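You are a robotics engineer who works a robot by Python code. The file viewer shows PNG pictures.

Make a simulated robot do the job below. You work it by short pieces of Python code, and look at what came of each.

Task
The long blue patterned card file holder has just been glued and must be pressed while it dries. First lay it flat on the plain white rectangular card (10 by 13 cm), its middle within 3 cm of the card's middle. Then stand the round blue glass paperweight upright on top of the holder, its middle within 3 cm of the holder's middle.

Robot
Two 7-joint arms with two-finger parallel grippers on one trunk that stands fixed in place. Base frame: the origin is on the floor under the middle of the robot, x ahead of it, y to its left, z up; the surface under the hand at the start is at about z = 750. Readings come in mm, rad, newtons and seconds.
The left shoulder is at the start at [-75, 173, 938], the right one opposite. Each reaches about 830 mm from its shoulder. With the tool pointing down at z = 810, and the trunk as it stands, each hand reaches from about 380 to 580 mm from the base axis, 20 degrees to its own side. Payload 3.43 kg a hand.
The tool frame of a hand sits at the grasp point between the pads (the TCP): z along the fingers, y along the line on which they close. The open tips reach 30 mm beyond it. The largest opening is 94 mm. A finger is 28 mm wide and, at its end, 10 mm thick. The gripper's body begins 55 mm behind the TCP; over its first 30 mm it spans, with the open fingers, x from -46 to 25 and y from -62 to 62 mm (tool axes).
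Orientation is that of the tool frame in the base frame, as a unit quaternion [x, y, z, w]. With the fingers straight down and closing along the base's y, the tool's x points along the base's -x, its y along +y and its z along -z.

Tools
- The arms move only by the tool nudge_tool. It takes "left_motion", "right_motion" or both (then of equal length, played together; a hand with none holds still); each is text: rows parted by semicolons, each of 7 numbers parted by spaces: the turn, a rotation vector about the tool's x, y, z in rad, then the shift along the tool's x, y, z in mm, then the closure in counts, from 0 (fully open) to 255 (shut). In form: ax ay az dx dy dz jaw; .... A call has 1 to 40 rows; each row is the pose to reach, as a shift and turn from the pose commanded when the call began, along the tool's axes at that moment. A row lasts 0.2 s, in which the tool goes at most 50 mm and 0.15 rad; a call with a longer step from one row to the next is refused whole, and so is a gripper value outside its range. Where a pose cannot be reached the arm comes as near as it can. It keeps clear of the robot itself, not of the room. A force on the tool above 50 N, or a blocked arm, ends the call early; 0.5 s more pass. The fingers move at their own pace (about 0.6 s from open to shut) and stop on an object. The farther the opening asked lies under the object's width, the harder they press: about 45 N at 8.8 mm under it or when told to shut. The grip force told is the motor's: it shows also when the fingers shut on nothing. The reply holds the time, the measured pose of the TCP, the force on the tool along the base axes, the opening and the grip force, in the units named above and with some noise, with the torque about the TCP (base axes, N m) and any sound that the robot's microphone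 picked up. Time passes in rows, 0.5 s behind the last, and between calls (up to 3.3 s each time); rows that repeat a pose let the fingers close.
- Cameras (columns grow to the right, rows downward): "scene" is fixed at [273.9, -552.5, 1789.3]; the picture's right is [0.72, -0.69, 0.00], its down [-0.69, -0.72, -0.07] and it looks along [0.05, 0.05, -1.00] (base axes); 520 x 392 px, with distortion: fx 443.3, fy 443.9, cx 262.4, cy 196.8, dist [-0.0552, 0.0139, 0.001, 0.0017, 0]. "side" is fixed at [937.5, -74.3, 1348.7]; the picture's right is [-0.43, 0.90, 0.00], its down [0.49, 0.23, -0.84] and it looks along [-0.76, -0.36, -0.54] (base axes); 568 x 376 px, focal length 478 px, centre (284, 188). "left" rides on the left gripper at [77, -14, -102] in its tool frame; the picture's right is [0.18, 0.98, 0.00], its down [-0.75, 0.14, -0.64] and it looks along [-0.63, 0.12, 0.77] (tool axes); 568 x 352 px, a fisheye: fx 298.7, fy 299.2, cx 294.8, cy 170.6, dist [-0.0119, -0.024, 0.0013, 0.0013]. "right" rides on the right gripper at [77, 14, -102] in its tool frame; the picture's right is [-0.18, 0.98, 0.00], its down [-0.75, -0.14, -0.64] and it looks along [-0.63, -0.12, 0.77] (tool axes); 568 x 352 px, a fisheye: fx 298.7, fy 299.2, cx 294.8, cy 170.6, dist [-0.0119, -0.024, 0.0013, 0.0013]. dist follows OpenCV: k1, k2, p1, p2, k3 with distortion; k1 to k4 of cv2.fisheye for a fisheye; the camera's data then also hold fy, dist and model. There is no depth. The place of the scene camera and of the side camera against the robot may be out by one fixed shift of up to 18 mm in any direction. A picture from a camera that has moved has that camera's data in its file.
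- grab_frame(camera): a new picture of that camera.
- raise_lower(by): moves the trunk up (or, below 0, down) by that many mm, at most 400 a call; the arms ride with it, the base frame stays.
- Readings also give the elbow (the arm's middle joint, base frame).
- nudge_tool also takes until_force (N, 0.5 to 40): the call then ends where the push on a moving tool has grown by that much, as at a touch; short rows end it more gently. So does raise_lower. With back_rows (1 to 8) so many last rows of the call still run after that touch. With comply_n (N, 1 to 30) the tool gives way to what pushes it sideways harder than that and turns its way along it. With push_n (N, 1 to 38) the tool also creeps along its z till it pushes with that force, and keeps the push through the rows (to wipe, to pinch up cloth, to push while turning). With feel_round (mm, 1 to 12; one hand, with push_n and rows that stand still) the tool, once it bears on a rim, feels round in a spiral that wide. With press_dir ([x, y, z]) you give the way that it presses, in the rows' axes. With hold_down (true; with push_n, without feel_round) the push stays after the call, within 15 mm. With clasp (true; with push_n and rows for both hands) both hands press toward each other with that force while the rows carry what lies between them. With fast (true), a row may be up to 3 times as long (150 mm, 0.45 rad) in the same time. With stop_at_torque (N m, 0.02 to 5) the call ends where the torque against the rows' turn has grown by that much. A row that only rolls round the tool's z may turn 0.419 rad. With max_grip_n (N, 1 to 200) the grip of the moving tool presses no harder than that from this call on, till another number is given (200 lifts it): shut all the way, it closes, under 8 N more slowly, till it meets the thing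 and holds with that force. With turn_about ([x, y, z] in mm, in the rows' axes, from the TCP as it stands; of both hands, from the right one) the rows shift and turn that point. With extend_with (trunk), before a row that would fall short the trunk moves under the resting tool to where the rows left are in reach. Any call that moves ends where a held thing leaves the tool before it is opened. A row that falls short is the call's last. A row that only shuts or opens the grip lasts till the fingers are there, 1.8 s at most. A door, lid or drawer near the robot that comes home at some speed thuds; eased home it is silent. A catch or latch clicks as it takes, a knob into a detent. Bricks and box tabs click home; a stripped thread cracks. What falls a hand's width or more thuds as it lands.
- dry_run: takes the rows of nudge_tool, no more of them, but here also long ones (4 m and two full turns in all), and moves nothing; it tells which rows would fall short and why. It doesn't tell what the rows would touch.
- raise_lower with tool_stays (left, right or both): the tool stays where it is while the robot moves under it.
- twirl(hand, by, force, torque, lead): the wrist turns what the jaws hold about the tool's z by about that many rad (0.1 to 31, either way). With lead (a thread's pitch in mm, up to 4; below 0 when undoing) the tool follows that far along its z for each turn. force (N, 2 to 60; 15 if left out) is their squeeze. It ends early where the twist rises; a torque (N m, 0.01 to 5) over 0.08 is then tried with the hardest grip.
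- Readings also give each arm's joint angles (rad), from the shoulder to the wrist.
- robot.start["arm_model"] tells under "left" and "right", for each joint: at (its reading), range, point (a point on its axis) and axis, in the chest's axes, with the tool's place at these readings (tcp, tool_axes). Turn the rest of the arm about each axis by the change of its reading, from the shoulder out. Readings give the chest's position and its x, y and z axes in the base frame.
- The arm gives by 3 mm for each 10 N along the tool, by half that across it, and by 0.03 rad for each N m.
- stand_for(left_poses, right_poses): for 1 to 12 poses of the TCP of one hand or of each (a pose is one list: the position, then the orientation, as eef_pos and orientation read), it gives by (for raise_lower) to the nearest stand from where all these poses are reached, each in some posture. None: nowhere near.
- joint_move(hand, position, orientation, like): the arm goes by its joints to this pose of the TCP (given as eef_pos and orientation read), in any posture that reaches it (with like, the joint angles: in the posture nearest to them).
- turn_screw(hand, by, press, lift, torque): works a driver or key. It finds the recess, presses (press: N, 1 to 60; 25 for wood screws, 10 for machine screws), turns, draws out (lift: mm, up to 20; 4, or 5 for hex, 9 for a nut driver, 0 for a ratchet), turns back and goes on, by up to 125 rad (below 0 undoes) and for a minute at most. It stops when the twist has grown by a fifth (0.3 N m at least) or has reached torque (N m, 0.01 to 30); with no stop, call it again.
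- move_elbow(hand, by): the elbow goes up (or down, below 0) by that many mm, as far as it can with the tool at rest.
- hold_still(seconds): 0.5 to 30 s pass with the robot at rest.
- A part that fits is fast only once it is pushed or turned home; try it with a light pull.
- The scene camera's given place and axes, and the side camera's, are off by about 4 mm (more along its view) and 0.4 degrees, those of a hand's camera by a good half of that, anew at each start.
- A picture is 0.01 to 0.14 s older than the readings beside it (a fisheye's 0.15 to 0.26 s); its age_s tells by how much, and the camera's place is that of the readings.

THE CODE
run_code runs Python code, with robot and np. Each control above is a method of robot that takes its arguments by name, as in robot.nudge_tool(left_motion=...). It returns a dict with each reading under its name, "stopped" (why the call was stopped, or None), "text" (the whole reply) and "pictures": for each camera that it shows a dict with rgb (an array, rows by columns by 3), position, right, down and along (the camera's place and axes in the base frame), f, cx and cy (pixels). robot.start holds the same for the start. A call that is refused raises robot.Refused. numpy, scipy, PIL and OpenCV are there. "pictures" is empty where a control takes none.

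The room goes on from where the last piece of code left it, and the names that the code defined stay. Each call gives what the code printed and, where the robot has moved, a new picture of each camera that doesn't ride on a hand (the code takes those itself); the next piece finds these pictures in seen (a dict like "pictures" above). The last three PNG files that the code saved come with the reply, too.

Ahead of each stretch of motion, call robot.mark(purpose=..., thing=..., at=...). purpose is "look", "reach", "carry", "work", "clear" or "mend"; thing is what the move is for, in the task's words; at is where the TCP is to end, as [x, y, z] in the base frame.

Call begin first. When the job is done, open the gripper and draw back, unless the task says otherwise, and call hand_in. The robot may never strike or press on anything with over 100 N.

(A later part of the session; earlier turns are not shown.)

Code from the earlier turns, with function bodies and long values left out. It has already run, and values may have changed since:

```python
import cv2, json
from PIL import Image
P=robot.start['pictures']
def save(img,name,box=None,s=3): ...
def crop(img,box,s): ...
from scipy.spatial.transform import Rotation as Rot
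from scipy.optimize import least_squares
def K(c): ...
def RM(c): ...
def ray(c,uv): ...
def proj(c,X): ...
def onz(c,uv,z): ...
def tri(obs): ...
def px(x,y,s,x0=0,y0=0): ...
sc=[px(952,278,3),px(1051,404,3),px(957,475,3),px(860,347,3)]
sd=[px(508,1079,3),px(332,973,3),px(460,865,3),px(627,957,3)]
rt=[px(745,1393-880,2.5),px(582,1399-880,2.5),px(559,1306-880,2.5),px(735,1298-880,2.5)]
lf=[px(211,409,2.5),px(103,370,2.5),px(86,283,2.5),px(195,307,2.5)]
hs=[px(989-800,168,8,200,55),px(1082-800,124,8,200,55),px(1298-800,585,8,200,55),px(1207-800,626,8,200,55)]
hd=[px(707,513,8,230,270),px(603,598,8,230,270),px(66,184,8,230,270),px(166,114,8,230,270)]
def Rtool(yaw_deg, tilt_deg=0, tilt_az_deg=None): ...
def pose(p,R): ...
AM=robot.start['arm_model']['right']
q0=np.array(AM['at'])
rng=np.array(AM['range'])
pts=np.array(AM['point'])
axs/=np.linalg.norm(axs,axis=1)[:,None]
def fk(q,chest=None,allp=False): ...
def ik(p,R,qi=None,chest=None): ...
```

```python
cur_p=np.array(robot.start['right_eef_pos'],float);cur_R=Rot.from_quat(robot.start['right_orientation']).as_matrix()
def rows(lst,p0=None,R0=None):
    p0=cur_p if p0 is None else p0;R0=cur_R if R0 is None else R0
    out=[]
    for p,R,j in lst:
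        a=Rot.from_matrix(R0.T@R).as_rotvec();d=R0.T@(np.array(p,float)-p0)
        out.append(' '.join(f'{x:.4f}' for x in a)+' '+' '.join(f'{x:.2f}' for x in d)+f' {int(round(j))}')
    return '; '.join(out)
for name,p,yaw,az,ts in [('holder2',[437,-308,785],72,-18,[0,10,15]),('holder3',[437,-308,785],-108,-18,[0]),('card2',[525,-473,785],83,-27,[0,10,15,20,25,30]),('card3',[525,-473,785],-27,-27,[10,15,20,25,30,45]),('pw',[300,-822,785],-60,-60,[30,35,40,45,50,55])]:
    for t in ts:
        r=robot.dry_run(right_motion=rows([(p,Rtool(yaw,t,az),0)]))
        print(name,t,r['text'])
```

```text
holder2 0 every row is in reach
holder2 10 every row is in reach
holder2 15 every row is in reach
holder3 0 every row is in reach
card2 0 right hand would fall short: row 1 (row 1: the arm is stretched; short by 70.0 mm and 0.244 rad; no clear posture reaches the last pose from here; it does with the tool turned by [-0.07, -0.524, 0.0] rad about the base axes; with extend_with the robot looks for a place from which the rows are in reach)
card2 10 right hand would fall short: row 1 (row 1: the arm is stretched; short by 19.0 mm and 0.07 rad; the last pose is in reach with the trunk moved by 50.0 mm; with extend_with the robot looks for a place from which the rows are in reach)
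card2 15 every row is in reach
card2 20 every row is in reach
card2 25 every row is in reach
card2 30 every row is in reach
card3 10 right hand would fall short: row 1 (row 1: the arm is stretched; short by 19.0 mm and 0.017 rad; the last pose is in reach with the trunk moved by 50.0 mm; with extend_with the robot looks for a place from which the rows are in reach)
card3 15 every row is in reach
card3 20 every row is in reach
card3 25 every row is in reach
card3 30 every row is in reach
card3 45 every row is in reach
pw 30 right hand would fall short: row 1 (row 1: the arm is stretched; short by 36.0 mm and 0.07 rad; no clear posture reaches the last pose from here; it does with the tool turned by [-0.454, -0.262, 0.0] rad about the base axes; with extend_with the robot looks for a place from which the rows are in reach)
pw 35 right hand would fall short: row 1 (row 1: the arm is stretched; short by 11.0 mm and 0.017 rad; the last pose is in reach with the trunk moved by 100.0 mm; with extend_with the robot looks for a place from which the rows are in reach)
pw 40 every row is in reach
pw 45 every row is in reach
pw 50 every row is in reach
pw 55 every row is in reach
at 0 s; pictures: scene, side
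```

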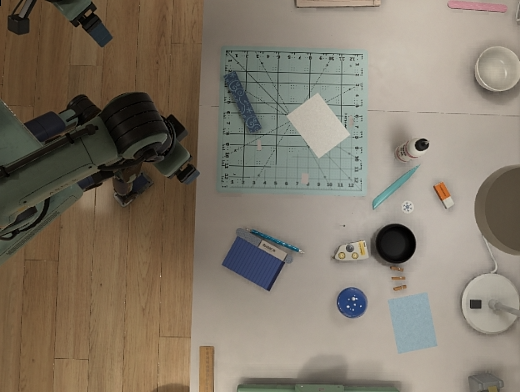

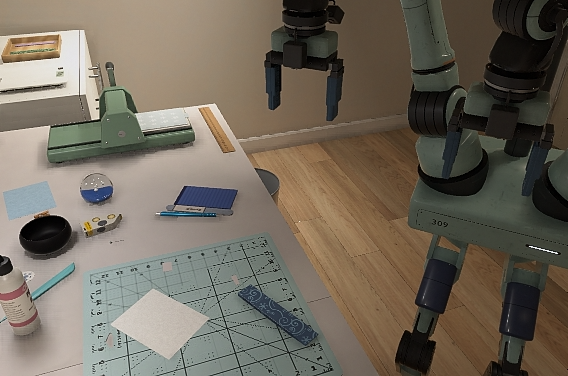

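```python
rt=[px(683,737,7,200,100),px(242,756,7,200,100),px(162,491,7,200,100),px(656,472,7,200,100)]
lf=[px(596,1567-840,7,0,60),px(294,1470-840,7,0,60),px(238,1209-840,7,0,60),px(549,1288-840,7,0,60)]
hr=[px(1332,238,7,200,100),px(1308,344,7,200,100),px(674,268,7,200,100),px(696,158,7,200,100)]
hl=[None,None,px(538,1080-840,7,0,60),px(549,978-840,7,0,60)]
obs=[]
for i in range(4):
    for cam,l in [('scene',sc),('side',sd),('right',rt),('left',lf)]: obs.append((cam,i,l[i]))
    for cam,l in [('scene',hs),('side',hd),('right',hr),('left',hl)]:
        if l[i] is not None: obs.append((cam,4+i,l[i]))
obs+= [('scene',8,px(1083-720,367,12,322,272)),('side',8,px(320,345,12,70,160)),('right',8,px(155,1205-880,2.5))]
cams=['scene','side','right','left']
def adj(c,v):
    d=dict(c);R=Rot.from_rotvec(v[3:]).as_matrix()
    d['position']=c['position']+v[:3]
    for k in('right','down','along'): d[k]=R@c[k]
    return d
def rect(cx,cy,z,a,L,W):
    u=np.array([np.cos(a),np.sin(a),0]);v=np.array([-np.sin(a),np.cos(a),0]);c=np.array([cx,cy,z])
    return c,u*L/2,v*W/2
def model(x):
    c,u,v=rect(*x[:6]);C=[c-u+v,c+u+v,c+u-v,c-u-v]
    c,u,v=rect(*x[6:12]);H=[c-u-v,c-u+v,c+u+v,c+u-v]
    return np.array(C+H+[x[12:15]])
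def res(x):
    X=model(x);r=[]
    cs={k:adj(P[k],x[15+6*i:21+6*i]) for i,k in enumerate(cams)}
    for cam,i,uv in obs: r+=list((proj(cs[cam],X[i])[0]-uv)/(0.4 if i<8 else 0.8))
    for i,k in enumerate(cams):
        v=x[15+6*i:21+6*i]
        r+=list(v[:3]/(9 if i<2 else 1.5))+list(v[3:]/np.radians(.3 if i<2 else .25))
    return np.array(r)
x0=np.r_[525,-473,753,np.radians(-97),127,95,437,-308,760,np.radians(-108),152,30,300,-822,780,np.zeros(24)]
s=least_squares(res,x0,x_scale='jac');x=s.x
sig=np.sqrt(np.diag(np.linalg.inv(s.jac.T@s.jac)))
print(x[:6],np.degrees(x[3]),sig[:6]);print(x[6:12],np.degrees(x[9]),sig[6:12]);print(x[12:15],sig[12:15]);print(x[15:].reshape(4,6)*[1,1,1,57.3,57.3,57.3],s.cost)
BA=x.copy()
for lean in (18,20,22,25):
    Rg=Rtool(-108.8,lean);Rc=Rtool(-60,lean)
    r=robot.dry_run(right_motion=rows([([444,-285,850],Rg,90),([433,-300,785],Rg,90),([433,-300,820],Rg,90),([520,-465,820],Rc,90),([520,-465,785],Rc,90)]))
    print(lean,r['text'],ik(np.array([520,-465,785]),Rc))
```

```text
[ 528.22 -477.64  748.74   -1.69  127.58   94.6 ] -96.75018521757148 [2.83 2.6  3.48 0.   1.01 0.8 ]
[ 435.34 -314.19  755.51   -1.89  154.21   29.53] -108.40075132271922 [2.29 1.9  3.38 0.   1.18 0.47]
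[ 295.7  -827.65  769.27] [2.39 5.16 3.95]
[[ -6.14  -5.41   0.86  -0.17   0.06   0.22]
 [-11.68   3.3    3.05   0.47  -0.11  -0.04]
 [  0.58  -0.49   0.88   0.02   0.18  -0.22]
 [ -0.09   0.55  -0.99   0.18   0.07   0.02]] 32.42194947097814
18 every row is in reach (array([ 0.25,  0.92, -0.17,  0.62, -0.35,  1.08,  0.77]), np.float64(0.005274541209328484))
20 every row is in reach (array([ 0.23,  0.89, -0.2 ,  0.7 , -0.37,  1.02,  0.8 ]), np.float64(0.003787054589124229))
22 every row is in reach (array([ 0.21,  0.86, -0.24,  0.77, -0.39,  0.95,  0.84]), np.float64(0.002967338150470674))
25 every row is in reach (array([ 0.17,  0.83, -0.28,  0.86, -0.42,  0.87,  0.89]), np.float64(0.0024419160590634895))
at 0 s; pictures: scene, side
```

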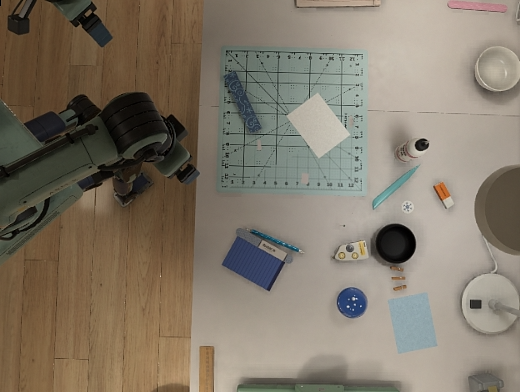

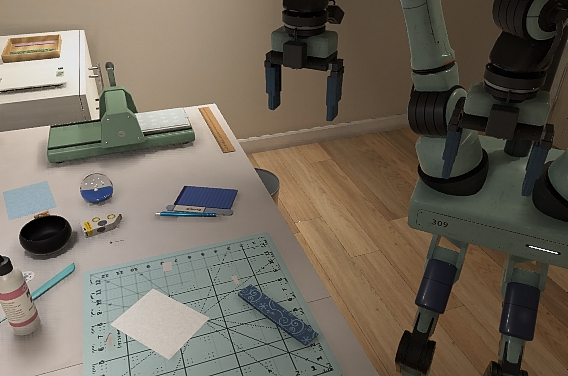

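```python
from scipy.spatial.transform import Slerp
def jaw(mm): return float(np.clip(255*(1-mm/94.),0,255))
def ease(n,ramp=.3):
    t=(np.arange(n)+.5)/n
    v=np.minimum(1,np.minimum(t,1-t)/ramp); v=np.sin(v*np.pi/2)
    return np.cumsum(v)/v.sum()
cur_j=0
def line(p,R,j,n,ramp=.3):
    sl=Slerp([0,1],Rot.from_matrix([cur_R,R]))
    return [(cur_p+(np.array(p)-cur_p)*s,sl(min(s,1)).as_matrix(),cur_j+(j-cur_j)*s) for s in ease(n,ramp)]
def go(lst,**kw):
    global cur_p,cur_R,cur_j,last
    r=robot.nudge_tool(right_motion=rows(lst),**kw);last=r
    if r['stopped'] is None:
        cur_p,cur_R,cur_j=np.array(lst[-1][0],float),lst[-1][1],lst[-1][2]
    else:
        cur_p=np.array(r['right_eef_pos'],float);cur_R=Rot.from_quat(r['right_orientation']).as_matrix()
    print('\n'.join(l for l in r['text'].split('\n') if not l.startswith('left_') or 'eef' in l))
    print('err',np.array(r['right_eef_pos'])-cur_p,np.degrees(Rot.from_matrix(Rot.from_quat(r['right_orientation']).as_matrix()@cur_R.T).as_rotvec()))
    return r
Rg=Rtool(-108.4,20)
u=np.array([np.cos(np.radians(-108.4)),np.sin(np.radians(-108.4)),0])
g=np.array([435.3,-314,786])-2*u
pre=g-Rg[:,2]*60
L=line(pre,Rg,jaw(60),18)
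d=robot.dry_run(right_motion=rows(L));print(d['text'])
if 'every row' in d['text']:
    robot.mark(purpose='reach',thing='long blue patterned card file holder',at=[float(v) for v in g])
    go(L)
    f1=robot.grab_frame(camera='right')['pictures']['right']
    save(f1['rgb'],'a.png',s=3)
```

```text
every row is in reach
t: 4.2
left_eef_pos: [293.0, -54.6, 1026.2]
right_eef_pos: [441.8, -290.3, 842.9]
right_orientation: [0.799, 0.576, -0.141, 0.101]
right_wrist_force: [0.2, 0.5, 0.3]
right_ft_torque: [-0.01, -0.02, 0.03]
right_finger_gap: 61.1
right_grasp_force: 0.1
right_joint angles: [0.028, 0.623, 0.106, 1.213, -0.766, 1.356, 2.159]
right_elbow: [179.6, -260.6, 1120.9]
right joints allow a turn about the tool's z of: [0.873, -5.236]
trunk travel left (down, up): [-216.0, 120.0]
chest position: [-104.0, 0.4, 943.3]
chest axes: [[0.9841, 0.0, -0.1778], [0.0, 1.0, 0.0], [0.1778, 0.0, 0.9841]]
err [-0.61  2.33  0.52] [ 0.04  0.05 -0.03]
at 4 s; pictures: scene, side, a.png
```

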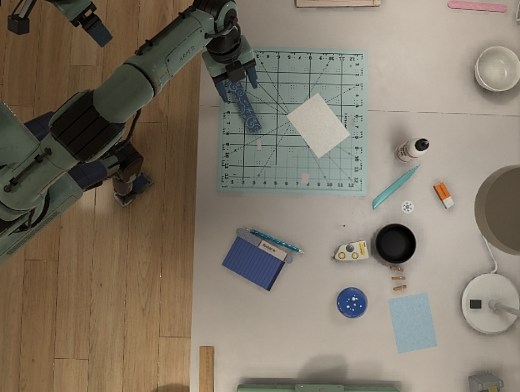

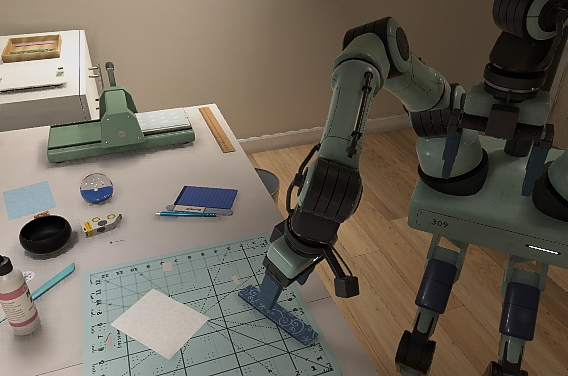

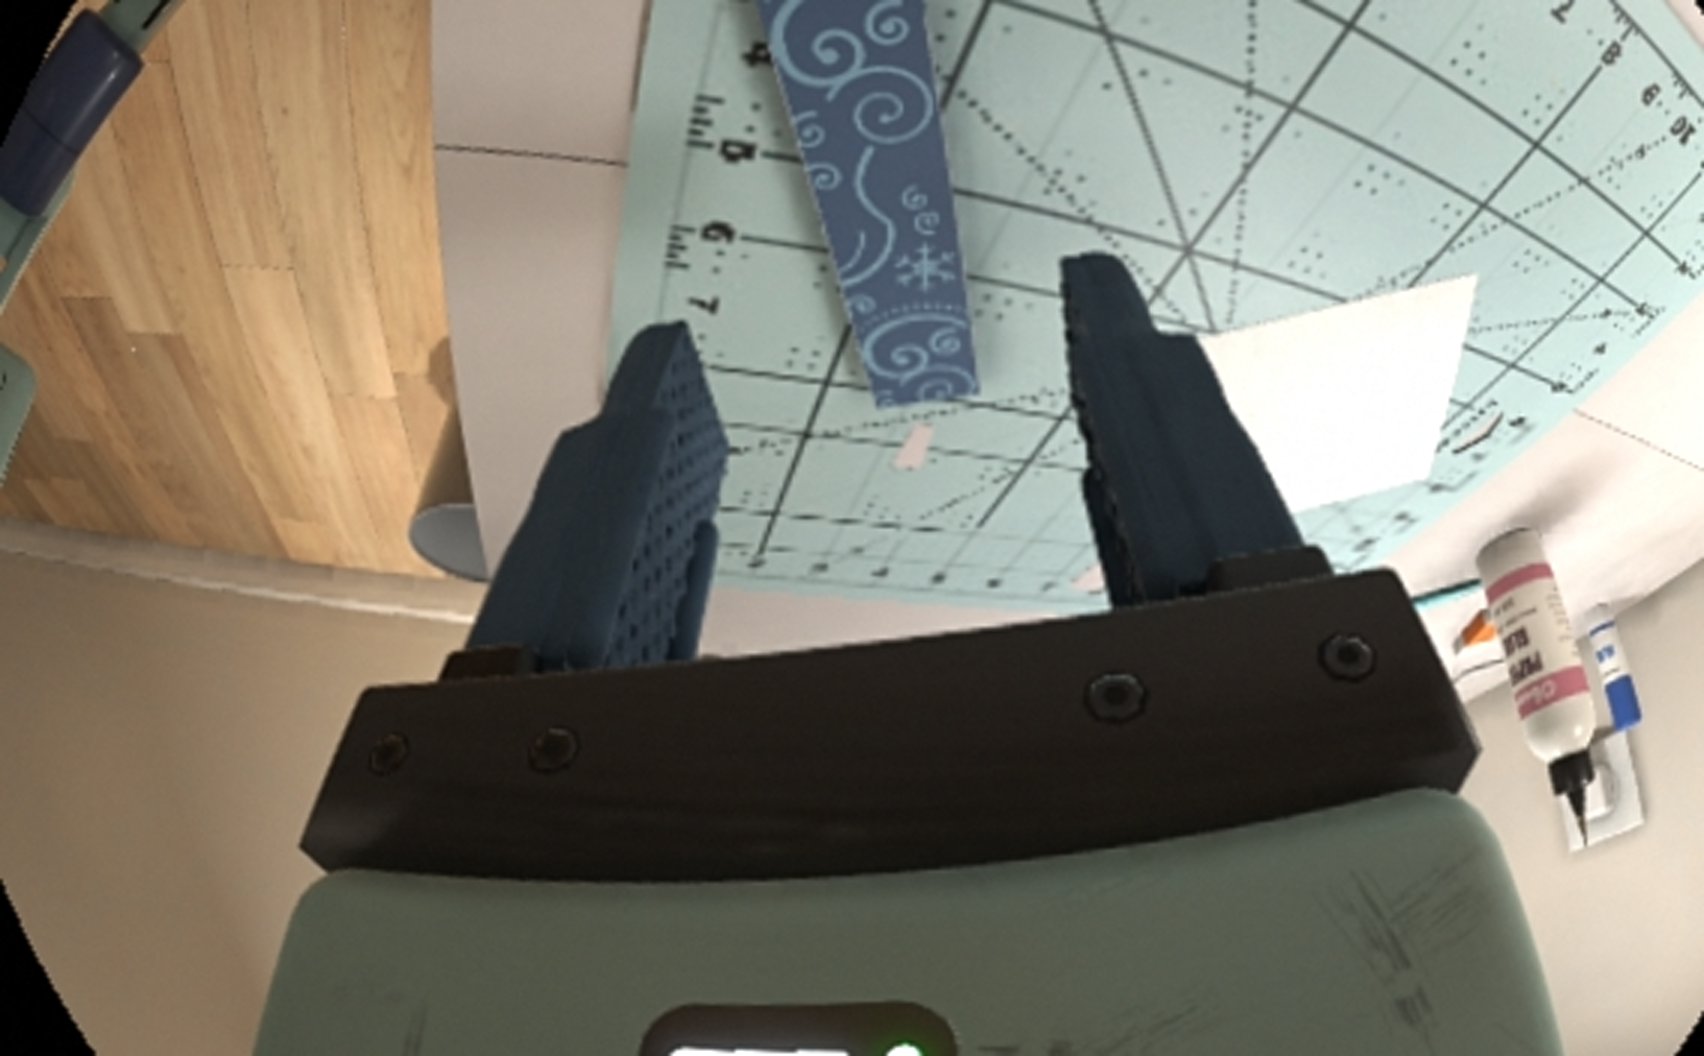

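```python
r=robot.grab_frame(camera='right');f1=r['pictures']['right'];print(r['text'])
def adjc(c,v):
    # correction in the camera's own axes
    M=RM(c).T
    return adj(c,np.r_[M@v[:3],M@v[3:]])
frames={'scene':(P['scene'],0),'side':(P['side'],1),'right':(P['right'],2),'left':(P['left'],3),'f1':(f1,2)}
obs2=list(obs)+[('f1',0,px(1477,273,3)),('f1',1,px(1429,479,3)),('f1',6,px(979,393,3)),('f1',7,px(876,408,3))]
# mat feature: crossing of lines
obs2+=[('f1',9,px(1187,252,3)),('right',9,px(802,467,7,200,100)),('left',9,px(661,1320-840,7,0,60)) ][:1]
edges=[('f1',4,7,px(757,5,3)),('f1',4,7,px(812,200,3)),('f1',5,6,px(922,5,3)),('f1',5,6,px(955,200,3))]
def ortho(c,x0,x1,y0,y1,z,s):
    xs=np.arange(x0,x1,1/s);ys=np.arange(y1,y0,-1/s)
    X,Y=np.meshgrid(xs,ys);uv=proj(c,np.c_[X.ravel(),Y.ravel(),np.full(X.size,z)]).astype(np.float32)
    return cv2.remap(c['rgb'],uv[:,0].reshape(X.shape),uv[:,1].reshape(X.shape),cv2.INTER_CUBIC)
obs2=[o for o in obs2 if o[1]<9]
def res2(x):
    X=model(x);r=[]
    cs={k:adjc(c,x[15+6*i:21+6*i]) for k,(c,i) in frames.items()}
    for cam,i,uv in obs2: r+=list((proj(cs[cam],X[i])[0]-uv)/(0.5 if i<8 else 1.0))
    for cam,i,j,uv in edges:
        o,d=ray(cs[cam],uv);n=np.cross(X[i]-o,X[j]-o);n/=np.linalg.norm(n);r.append(n@d*299/.5)
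    for i,k in enumerate(cams):
        v=x[15+6*i:21+6*i]
        r+=list(v[:3]/(9 if i<2 else 1.5))+list(v[3:]/np.radians(.3 if i<2 else .25))
    return np.array(r)
def solve():
    global BA,cs
    s=least_squares(res2,np.r_[BA[:15],np.zeros(24)],x_scale='jac');x=s.x
    sig=np.sqrt(np.diag(np.linalg.inv(s.jac.T@s.jac)))
    print(x[:6],np.degrees(x[3]),sig[:6]);print(x[6:12],np.degrees(x[9]),sig[6:12]);print(x[12:15],sig[12:15]);print(x[15:].reshape(4,6)*[1,1,1,57.3,57.3,57.3],s.cost)
    print(s.fun.round(1))
    BA=x.copy();cs={k:adjc(c,x[15+6*i:21+6*i]) for k,(c,i) in frames.items()}
solve()
Image.fromarray(np.hstack([ortho(cs[k],370,600,-560,-220,BA[2],2.5) for k in ('f1','scene','right')])).save('a.png')
```

```text
taken
[ 527.91 -475.6   752.94   -1.69  126.69   94.06] -96.7294808958647 [0.73 1.12 1.96 0.   0.72 0.65]
[ 435.88 -313.41  758.22   -1.9   153.3    30.09] -108.73847186957009 [0.65 0.7  1.86 0.   0.79 0.31]
[ 297.38 -821.65  775.04] [1.84 3.29 3.14]
[[-1.15  6.11  3.25 -0.12  0.05 -0.19]
 [ 9.1  -6.34  8.95 -0.18  0.25 -0.07]
 [-0.19  1.35  0.61 -0.02 -0.02 -0.05]
 [ 0.76 -0.24  0.44 -0.1   0.1   0.01]] 32.438772753235284
[ 1.  -0.6 -0.4  0.2 -0.7 -1.1 -0.9 -0.5  0.3 -0.1 -0.4 -1.2  2.7  2.
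  0.  -0.3 -0.7 -0.3 -1.1 -1.6  0.1  0.6  0.1  0.5 -0.3  0.3 -1.6  1.1
 -0.5 -0.4 -0.5  0.2  0.6  2.2  0.1  0.4  0.1  0.5 -0.2  1.3  0.3 -0.7
  0.5  0.6 -0.8 -0.2  1.8 -1.4  0.2  0.  -0.3  0.1 -0.5  0.8  0.8  0.8
 -0.3 -1.4  0.8 -1.1  0.3 -0.2  0.5  0.5 -0.7  0.1  0.4 -0.3 -1.  -1.2
  1.1  0.3  0.6  0.4 -1.   1.6 -0.4 -1.2 -0.1  0.7  0.4 -0.4  0.2 -0.6
  1.  -0.7  1.  -0.6  0.8 -0.2 -0.1  0.9  0.4 -0.1 -0.1 -0.2  0.5 -0.2
  0.3 -0.4  0.4  0. ]
at 4 s; pictures: a.png
```

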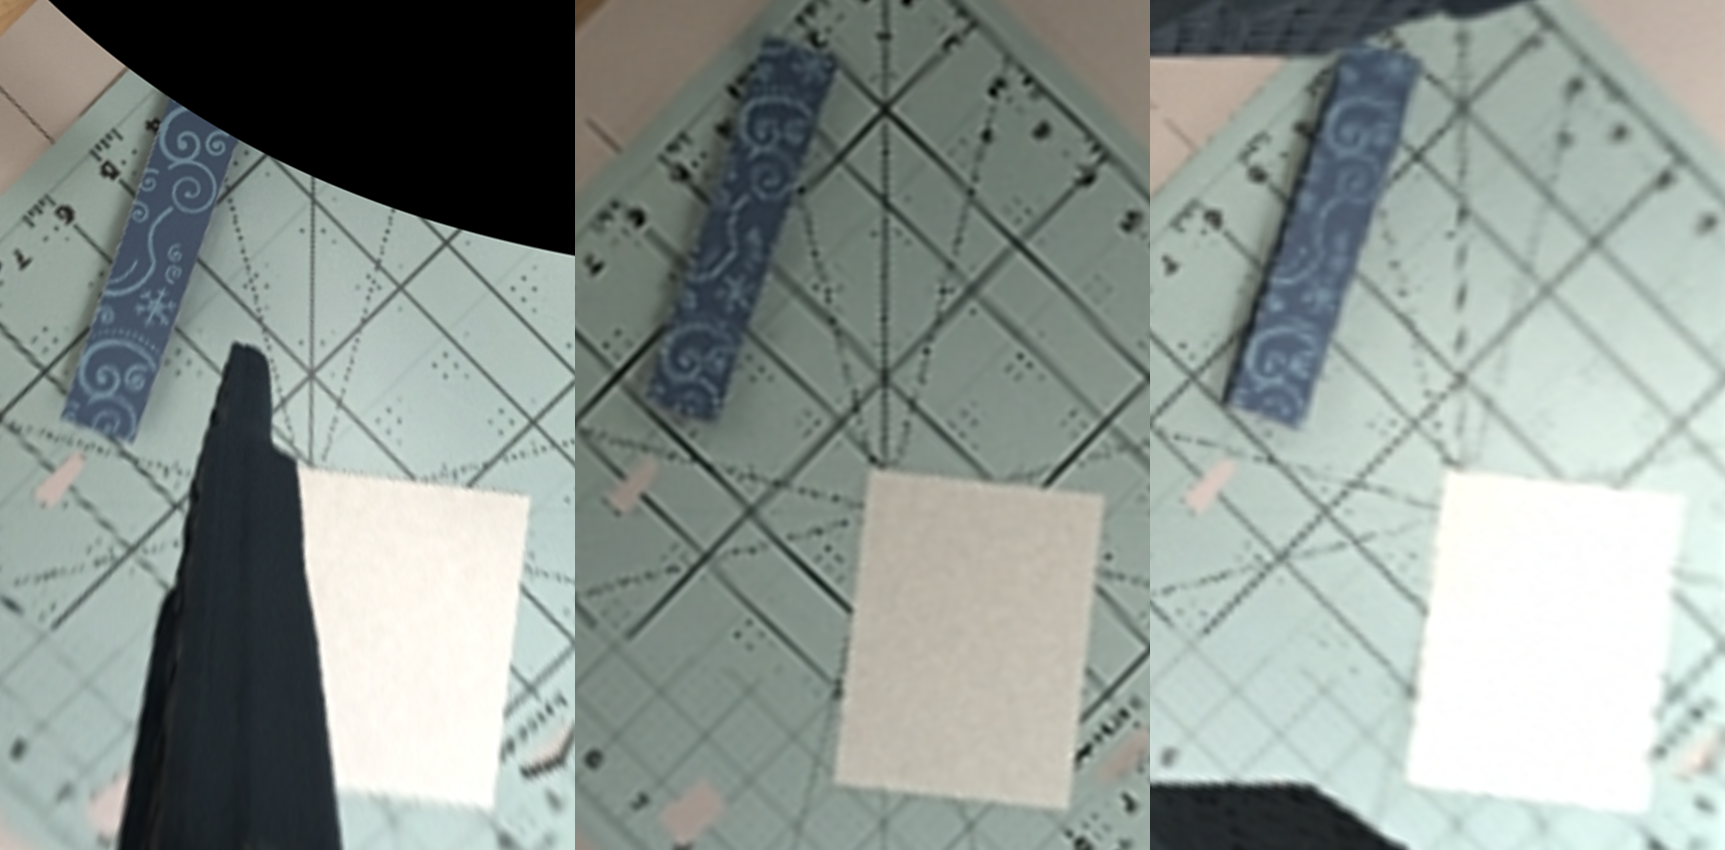

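```python
print(f1['position'],cur_p+cur_R@np.array([77,14,-102]), P['right']['position'], np.array(robot.start['right_eef_pos'])+Rot.from_quat(robot.start['right_orientation']).as_matrix()@np.array([77,14,-102]))
print(fk(np.array(last['right_joint angles']))[0])
cur_p=(np.array(last['right_eef_pos'])+cur_p)/2
Rg=Rtool(-108.7,20);u=np.array([np.cos(np.radians(-108.7)),np.sin(np.radians(-108.7)),0])
g=np.array([435.9,-313.4,785.5])-2*u
a=g+[0,0,6]
L=line(a,Rg,jaw(50),11,ramp=.15)+[(a-[0,0,k*1.0],Rg,jaw(50)) for k in range(1,13)]
robot.mark(purpose='reach',thing='long blue patterned card file holder',at=[float(v) for v in g])
r=go(L,until_force=2.5);cur_j=jaw(50)
f2=robot.grab_frame(camera='right')['pictures']['right'];save(f2['rgb'],'a.png',s=3)
```

```text
[ 489.4 -195.3  912.9] [ 489.54 -195.29  911.89] [ 163.8 -343.7 1155.1] [ 161.53 -343.25 1154.8 ]
[ 442.09 -290.84  843.51]
t: 9.1
left_eef_pos: [292.9, -54.5, 1026.3]
right_eef_pos: [436.3, -311.4, 786.1]
right_orientation: [0.799, 0.576, -0.141, 0.101]
right_wrist_force: [-0.1, -0.2, 0.0]
right_ft_torque: [0.04, -0.03, -0.02]
right_finger_gap: 52.0
right_grasp_force: 0.0
right_joint angles: [0.106, 0.679, 0.11, 1.278, -0.806, 1.223, 2.19]
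right_elbow: [186.0, -269.7, 1099.2]
right joints allow a turn about the tool's z of: [0.873, -5.236]
trunk travel left (down, up): [-216.0, 120.0]
chest position: [-104.1, 0.4, 943.0]
chest axes: [[0.9841, 0.0, -0.1779], [0.0, 1.0, 0.0], [0.1779, 0.0, 0.9841]]
stopped in row 21 (right hand): the force on the tool changed by as much as was asked; the commanded pose now lies on the row's line, as far along as the tool got
err [0. 0. 0.] [0. 0. 0.]
at 9 s; pictures: scene, side, a.png
```

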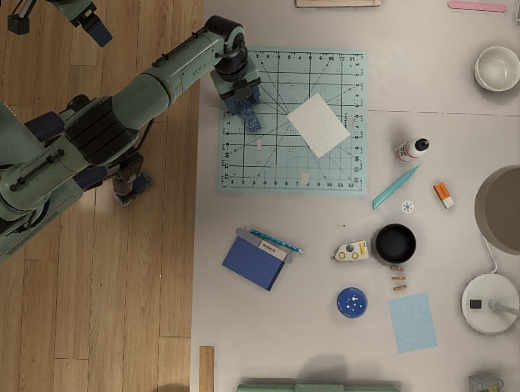

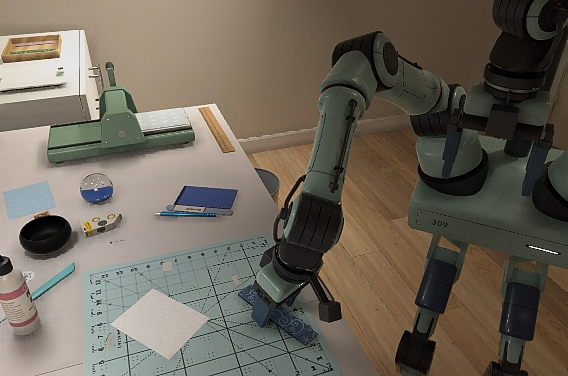

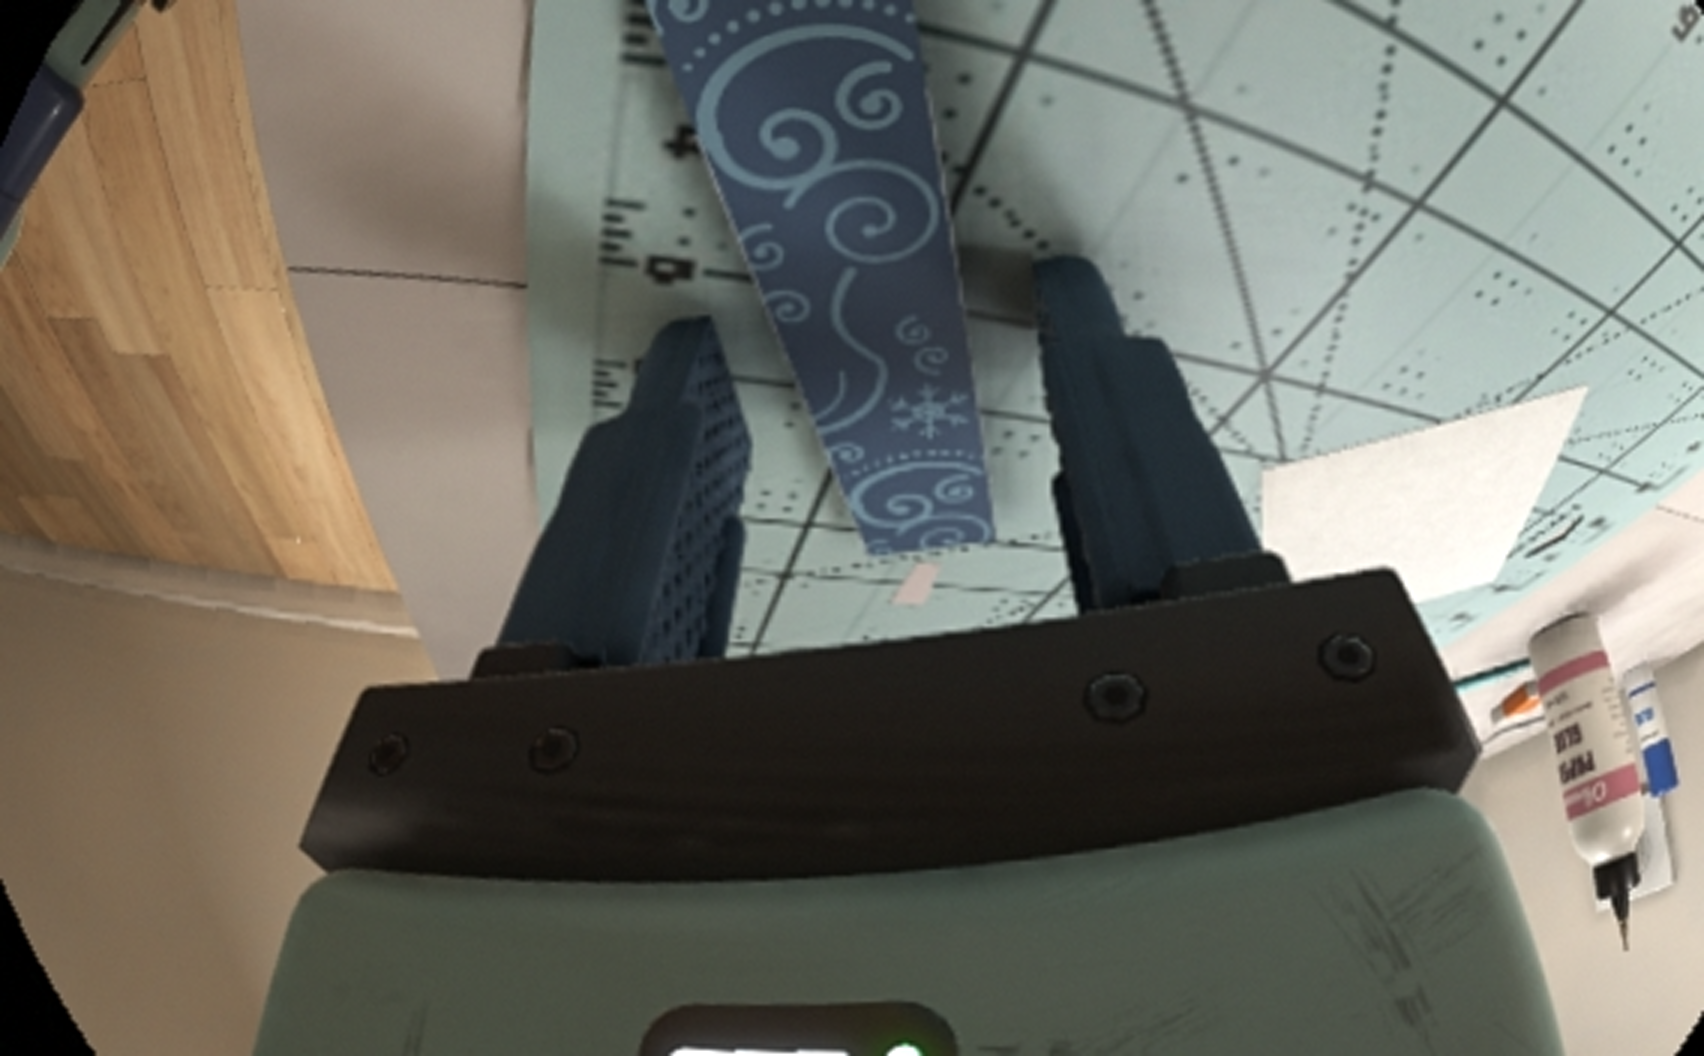

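```python
r=go([(cur_p,cur_R,255)]*2,max_grip_n=12)
f3=robot.grab_frame(camera='right')['pictures']['right'];save(f3['rgb'],'a.png',s=3)
grasp_p=np.array(r['right_eef_pos']);grasp_R=Rot.from_quat(r['right_orientation']).as_matrix()
```

```text
t: 11.2
left_eef_pos: [292.9, -54.6, 1026.3]
right_eef_pos: [436.2, -311.3, 786.1]
right_orientation: [0.799, 0.576, -0.141, 0.101]
right_wrist_force: [0.4, 0.3, 0.3]
right_mean force: [0.16, 0.09, 0.15]
right_ft_torque: [0.01, -0.01, -0.01]
right_finger_gap: 29.9
right_grasp_force: 15.1
right_joint angles: [0.106, 0.679, 0.11, 1.279, -0.805, 1.223, 2.19]
right_elbow: [186.0, -269.7, 1099.2]
right joints allow a turn about the tool's z of: [0.873, -5.236]
trunk travel left (down, up): [-216.0, 120.0]
chest position: [-104.0, 0.4, 943.0]
chest axes: [[0.984, 0.0, -0.1779], [0.0, 1.0, 0.0], [0.1779, 0.0, 0.984]]
err [-0.1  0.1  0. ] [0. 0. 0.]
at 11 s; pictures: scene, side, a.png
```

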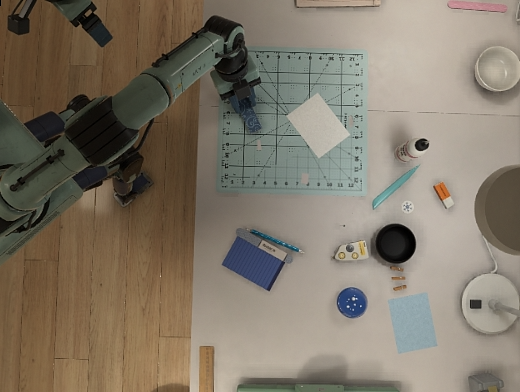

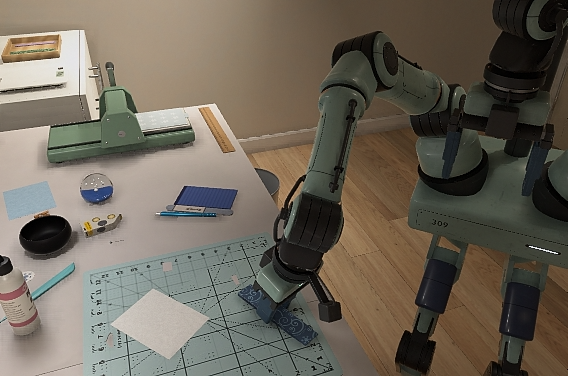

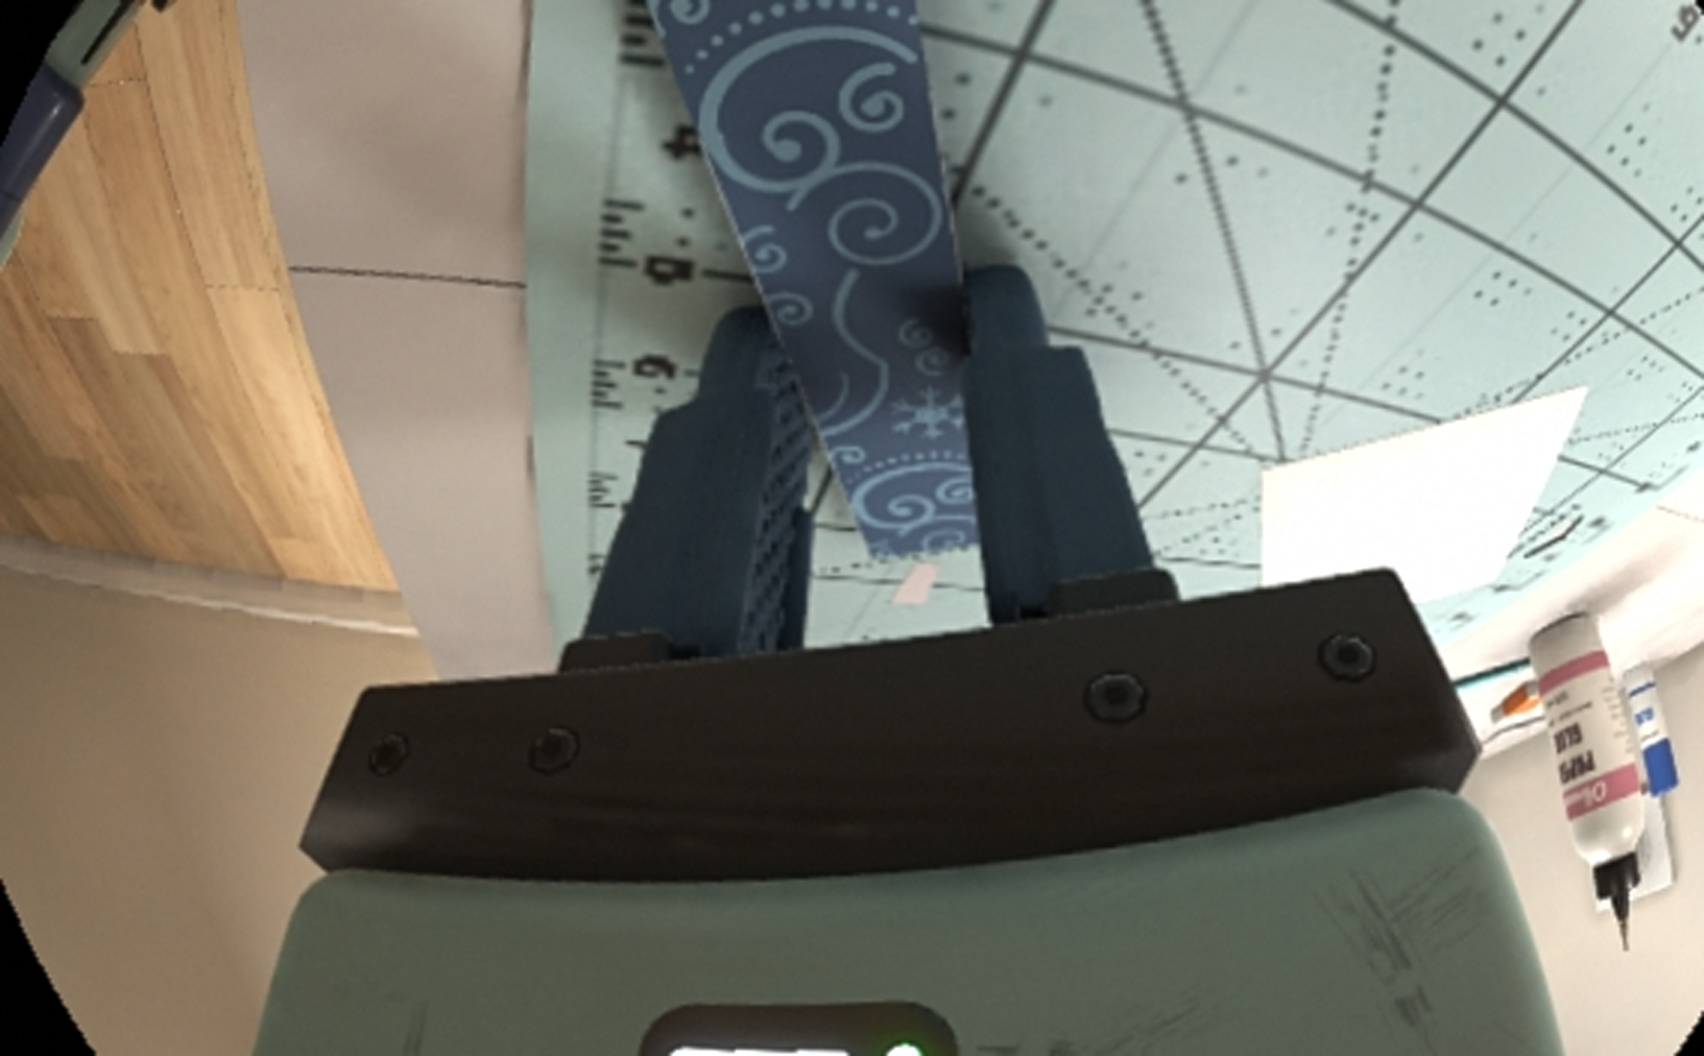

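```python
from math import comb
def bez(ctrl,R,j,n,ramp=.3,rs=(0,1),js=(0,1)):
    C=np.array([cur_p]+[np.array(c,float) for c in ctrl]);m=len(C)-1
    t=np.linspace(0,1,400);B=sum(comb(m,i)*(t**i*(1-t)**(m-i))[:,None]*C[i] for i in range(m+1))
    S=np.r_[0,np.cumsum(np.linalg.norm(np.diff(B,axis=0),axis=1))];S/=S[-1]
    sl=Slerp([0,1],Rot.from_matrix([cur_R,R]));out=[]
    def fr(s,ab):
        x=np.clip((s-ab[0])/(ab[1]-ab[0]),0,1);return .5*x+.5*x*x*(3-2*x)
    for s in ease(n,ramp):
        p=np.array([np.interp(s,S,B[:,k]) for k in range(3)])
        out.append((p,sl(fr(s,rs)).as_matrix(),cur_j+(j-cur_j)*fr(s,js)))
    return out
Rc=Rtool(-60,20);uc=np.array([np.cos(np.radians(-60)),np.sin(np.radians(-60)),0])
pl=np.array([527.9,-475.6,786.3])-2*uc
print(ik(pl,Rc,last['right_joint angles']))
ab=pl+[0,0,12]
L=bez([cur_p+[0,0,55],ab+[0,0,40],ab],Rc,255,16,rs=(.05,.92))
d=robot.dry_run(right_motion=rows(L+[(pl-[0,0,4],Rc,255)]));print(d['text'])
if 'every row' in d['text']:
    robot.mark(purpose='carry',thing='long blue patterned card file holder',at=[float(v) for v in pl])
    go(L)
    f4=robot.grab_frame(camera='right')['pictures']['right'];save(f4['rgb'],'a.png',s=3)
```

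```text
(array([ 0.39,  0.96,  0.29,  0.54, -0.8 ,  1.15,  0.87]), np.float64(0.008315419027266298))
every row is in reach
t: 14.9
left_eef_pos: [292.9, -54.5, 1026.3]
right_eef_pos: [526.9, -474.2, 798.7]
right_orientation: [0.493, 0.852, -0.088, 0.151]
right_wrist_force: [0.5, -1.0, -0.1]
right_ft_torque: [-0.02, 0.0, 0.02]
right_finger_gap: 29.9
right_grasp_force: 15.0
right_joint angles: [0.374, 0.955, 0.265, 0.52, -0.777, 1.178, 0.853]
right_elbow: [210.2, -316.4, 1006.0]
right joints allow a turn about the tool's z of: [2.269, -3.84]
trunk travel left (down, up): [-216.0, 120.0]
chest position: [-104.1, 0.4, 943.0]
chest axes: [[0.9841, 0.0, -0.1779], [0.0, 1.0, 0.0], [0.1779, 0.0, 0.9841]]
err [ 0.   -0.33  0.4 ] [-0.15 -0.01 -0.12]
at 15 s; pictures: scene, side, a.png
```

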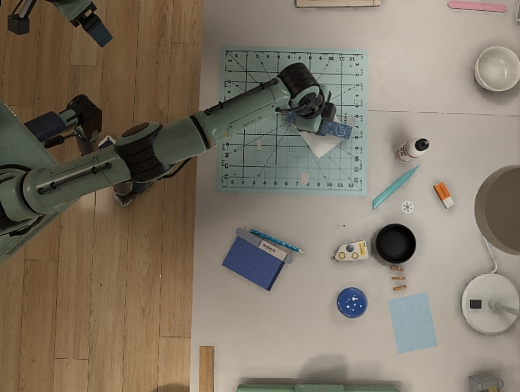

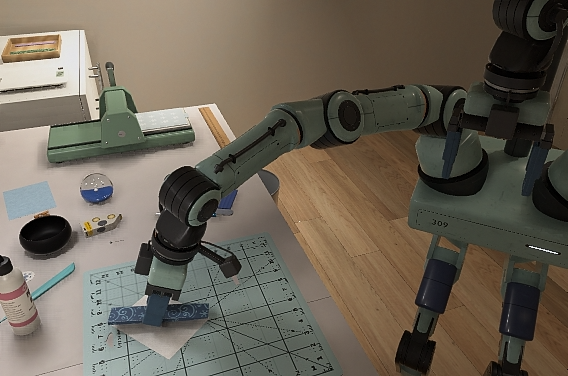

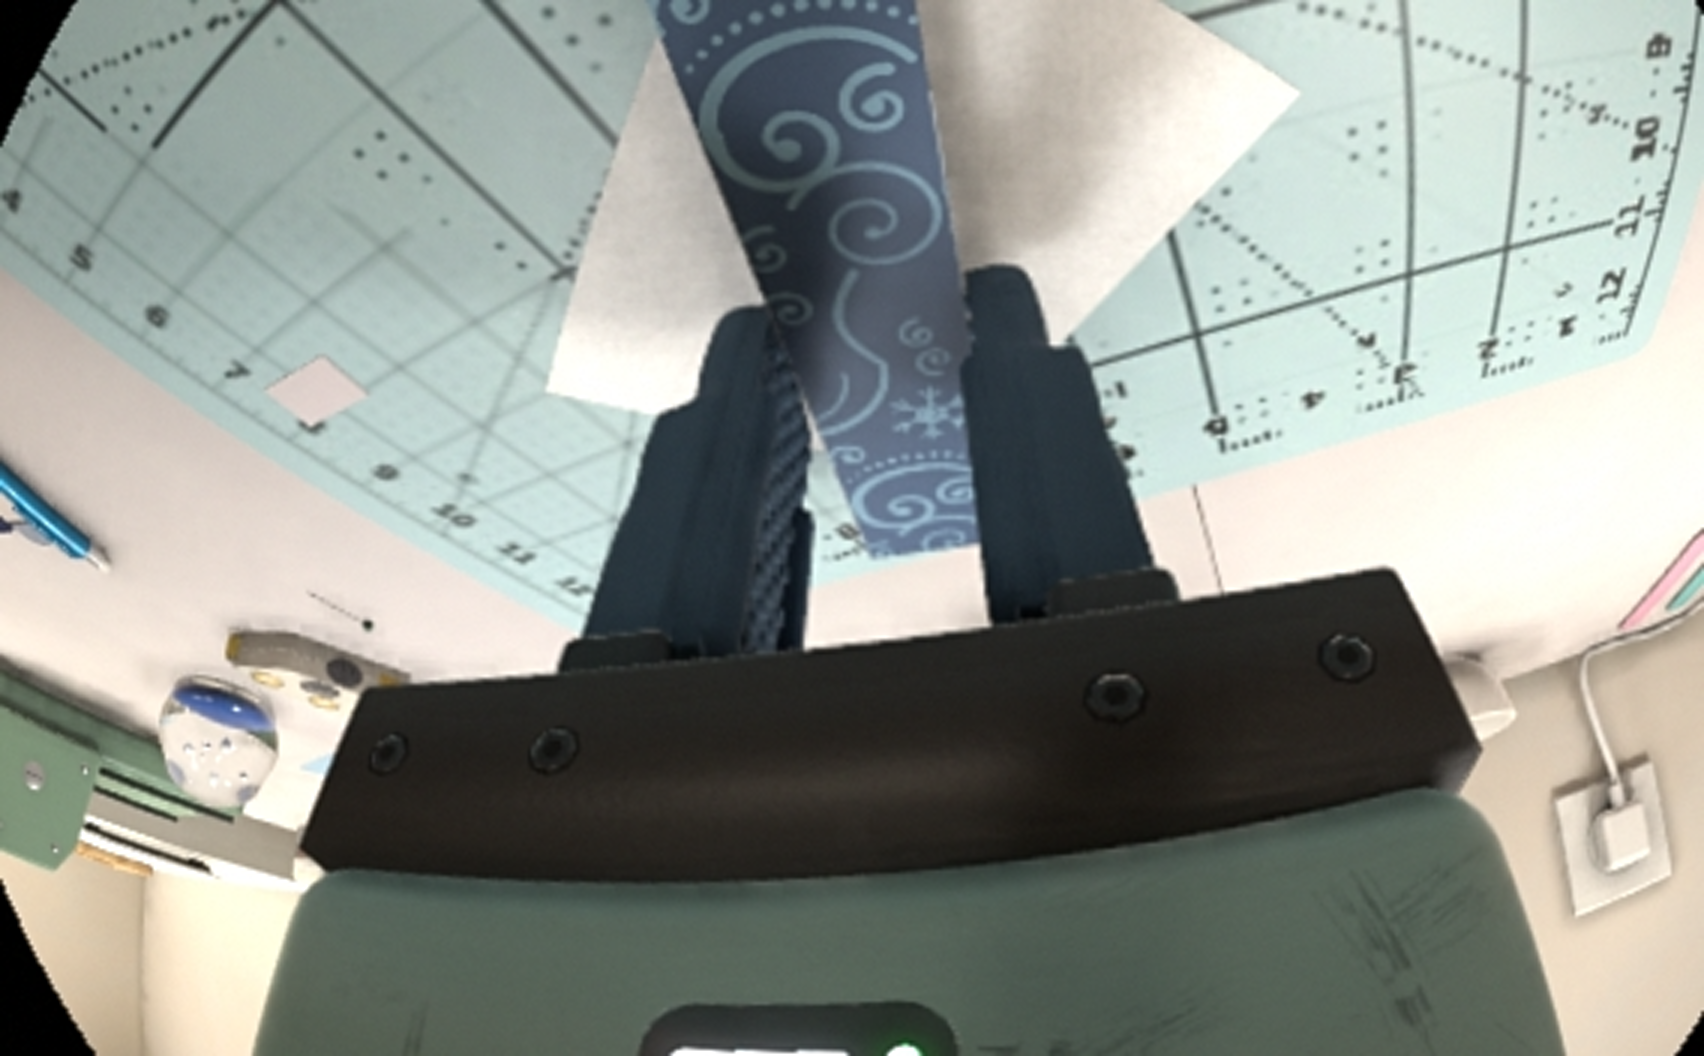

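```python
frames['f4']=(f4,2);frames['f2']=(f2,2)
obs2+=[('f4',0,px(1300,93,3)),('f4',2,px(545,391,3)),('f2',0,px(1588,386,3)),('f2',3,px(1262,468,3)),('f2',1,px(1494,582,3)),('f2',6,px(996,540,3)),('f2',7,px(866,555,3))]
solve()
pl=np.array([BA[0],BA[1],786.3])-2*uc;print(pl)
assert np.linalg.norm(pl[:2]-cur_p[:2])<5
a=pl+[0,0,3]
L=[(cur_p+(a-cur_p)*s,Rc,255) for s in (.3,.7,1)]+[(a-[0,0,k*.8],Rc,255) for k in range(1,11)]
r=go(L,until_force=2.5)
place_p=np.array(r['right_eef_pos'])
f5=robot.grab_frame(camera='right')['pictures']['right'];save(f5['rgb'],'a.png',s=3)
def view(c,X,half,s):
    # upright pinhole view centred on X; half in mm at X's distance, s px per mm
    o=c['position'];d=np.array(X)-o;D=np.linalg.norm(d);d/=D
    rr=np.cross(d,[0,0,1]);rr/=np.linalg.norm(rr);dn=np.cross(d,rr)
    g_=np.arange(-half,half,1/s);A,B=np.meshgrid(g_,g_)
    uv=proj(c,np.array(X)+A.reshape(-1,1)*rr+B.reshape(-1,1)*dn).astype(np.float32)
    im=cv2.remap(c['rgb'],uv[:,0].reshape(A.shape),uv[:,1].reshape(A.shape),cv2.INTER_CUBIC)
    return im,(lambda x,y:np.array(X)+(x/s-half)*rr+(y/s-half)*dn)
PW=BA[12:15].copy()
vs={k:view(cs[k],PW,55,6) for k in ('f4','side','scene','right')}
Image.fromarray(np.vstack([np.hstack([vs['f4'][0],vs['side'][0]]),np.hstack([vs['scene'][0],vs['right'][0]])])).save('b.png')
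```

```text
[ 527.52 -476.3   751.51   -1.69  126.16   93.96] -96.75522844293876 [0.35 0.48 1.46 0.   0.48 0.38]
[ 435.16 -314.36  757.35   -1.9   153.05   30.23] -108.73867217990158 [0.5  0.41 1.46 0.   0.62 0.24]
[ 297.69 -822.16  774.78] [1.58 2.59 2.95]
[[-0.9   6.57  5.1  -0.15  0.06 -0.24]
 [ 7.73 -5.32 10.41 -0.13  0.28 -0.18]
 [ 0.4   2.35  2.19  0.21 -0.18 -0.23]
 [ 0.43 -0.53  0.4  -0.01  0.13  0.04]] 40.91951650918446
[ 1.3 -0.5 -0.8  0.3 -1.  -0.8 -1.1 -0.6  0.3 -0.1 -0.4 -1.4  2.9  2.2
 -0.1 -0.4 -0.5 -0.2 -1.  -1.7  0.4  0.6  0.2  0.5 -0.5  0.1 -1.5  1.5
 -0.7 -0.6 -0.2  0.5  0.9  1.7  0.5  0.5  0.   0.5 -0.1  1.1  0.2 -0.8
  0.2  0.6 -0.5 -0.1  1.6 -1.  -0.   0.1 -0.3  0.1 -0.7  0.9  1.1  0.6
 -0.4 -1.8  0.6 -1.1  0.4 -0.3  0.3  0.2 -0.4 -0.1  0.8 -0.8 -0.2 -1.1
  1.2 -0.   0.3 -0.   0.4 -0.  -0.   0.7 -0.7 -1.   0.1  1.2 -1.8 -0.
 -0.3 -0.6  0.8  0.7 -1.   1.5 -0.5 -1.1 -0.1  0.7  0.6 -0.5  0.2 -0.8
  0.9 -0.6  1.2 -0.4  0.9 -0.6  0.3  1.6  1.5  0.9 -0.7 -0.9  0.3 -0.4
  0.3 -0.   0.5  0.2]
[ 526.52 -474.57  786.3 ]
t: 17.5
left_eef_pos: [292.9, -54.5, 1026.3]
right_eef_pos: [526.3, -476.4, 785.5]
right_orientation: [0.493, 0.852, -0.088, 0.151]
right_wrist_force: [0.7, -0.1, 0.5]
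right_ft_torque: [0.02, 0.01, -0.01]
right_finger_gap: 29.9
right_grasp_force: 14.8
right_joint angles: [0.382, 0.962, 0.258, 0.545, -0.775, 1.147, 0.866]
right_elbow: [209.1, -318.6, 1003.6]
right joints allow a turn about the tool's z of: [2.269, -3.84]
trunk travel left (down, up): [-216.0, 120.0]
chest position: [-104.1, 0.4, 943.0]
chest axes: [[0.9841, 0.0, -0.1779], [0.0, 1.0, 0.0], [0.1779, 0.0, 0.9841]]
stopped in row 11 (right hand): the force on the tool changed by as much as was asked; the commanded pose now lies on the row's line, as far along as the tool got
err [0. 0. 0.] [0. 0. 0.]
at 18 s; pictures: scene, side, a.png, b.png
```

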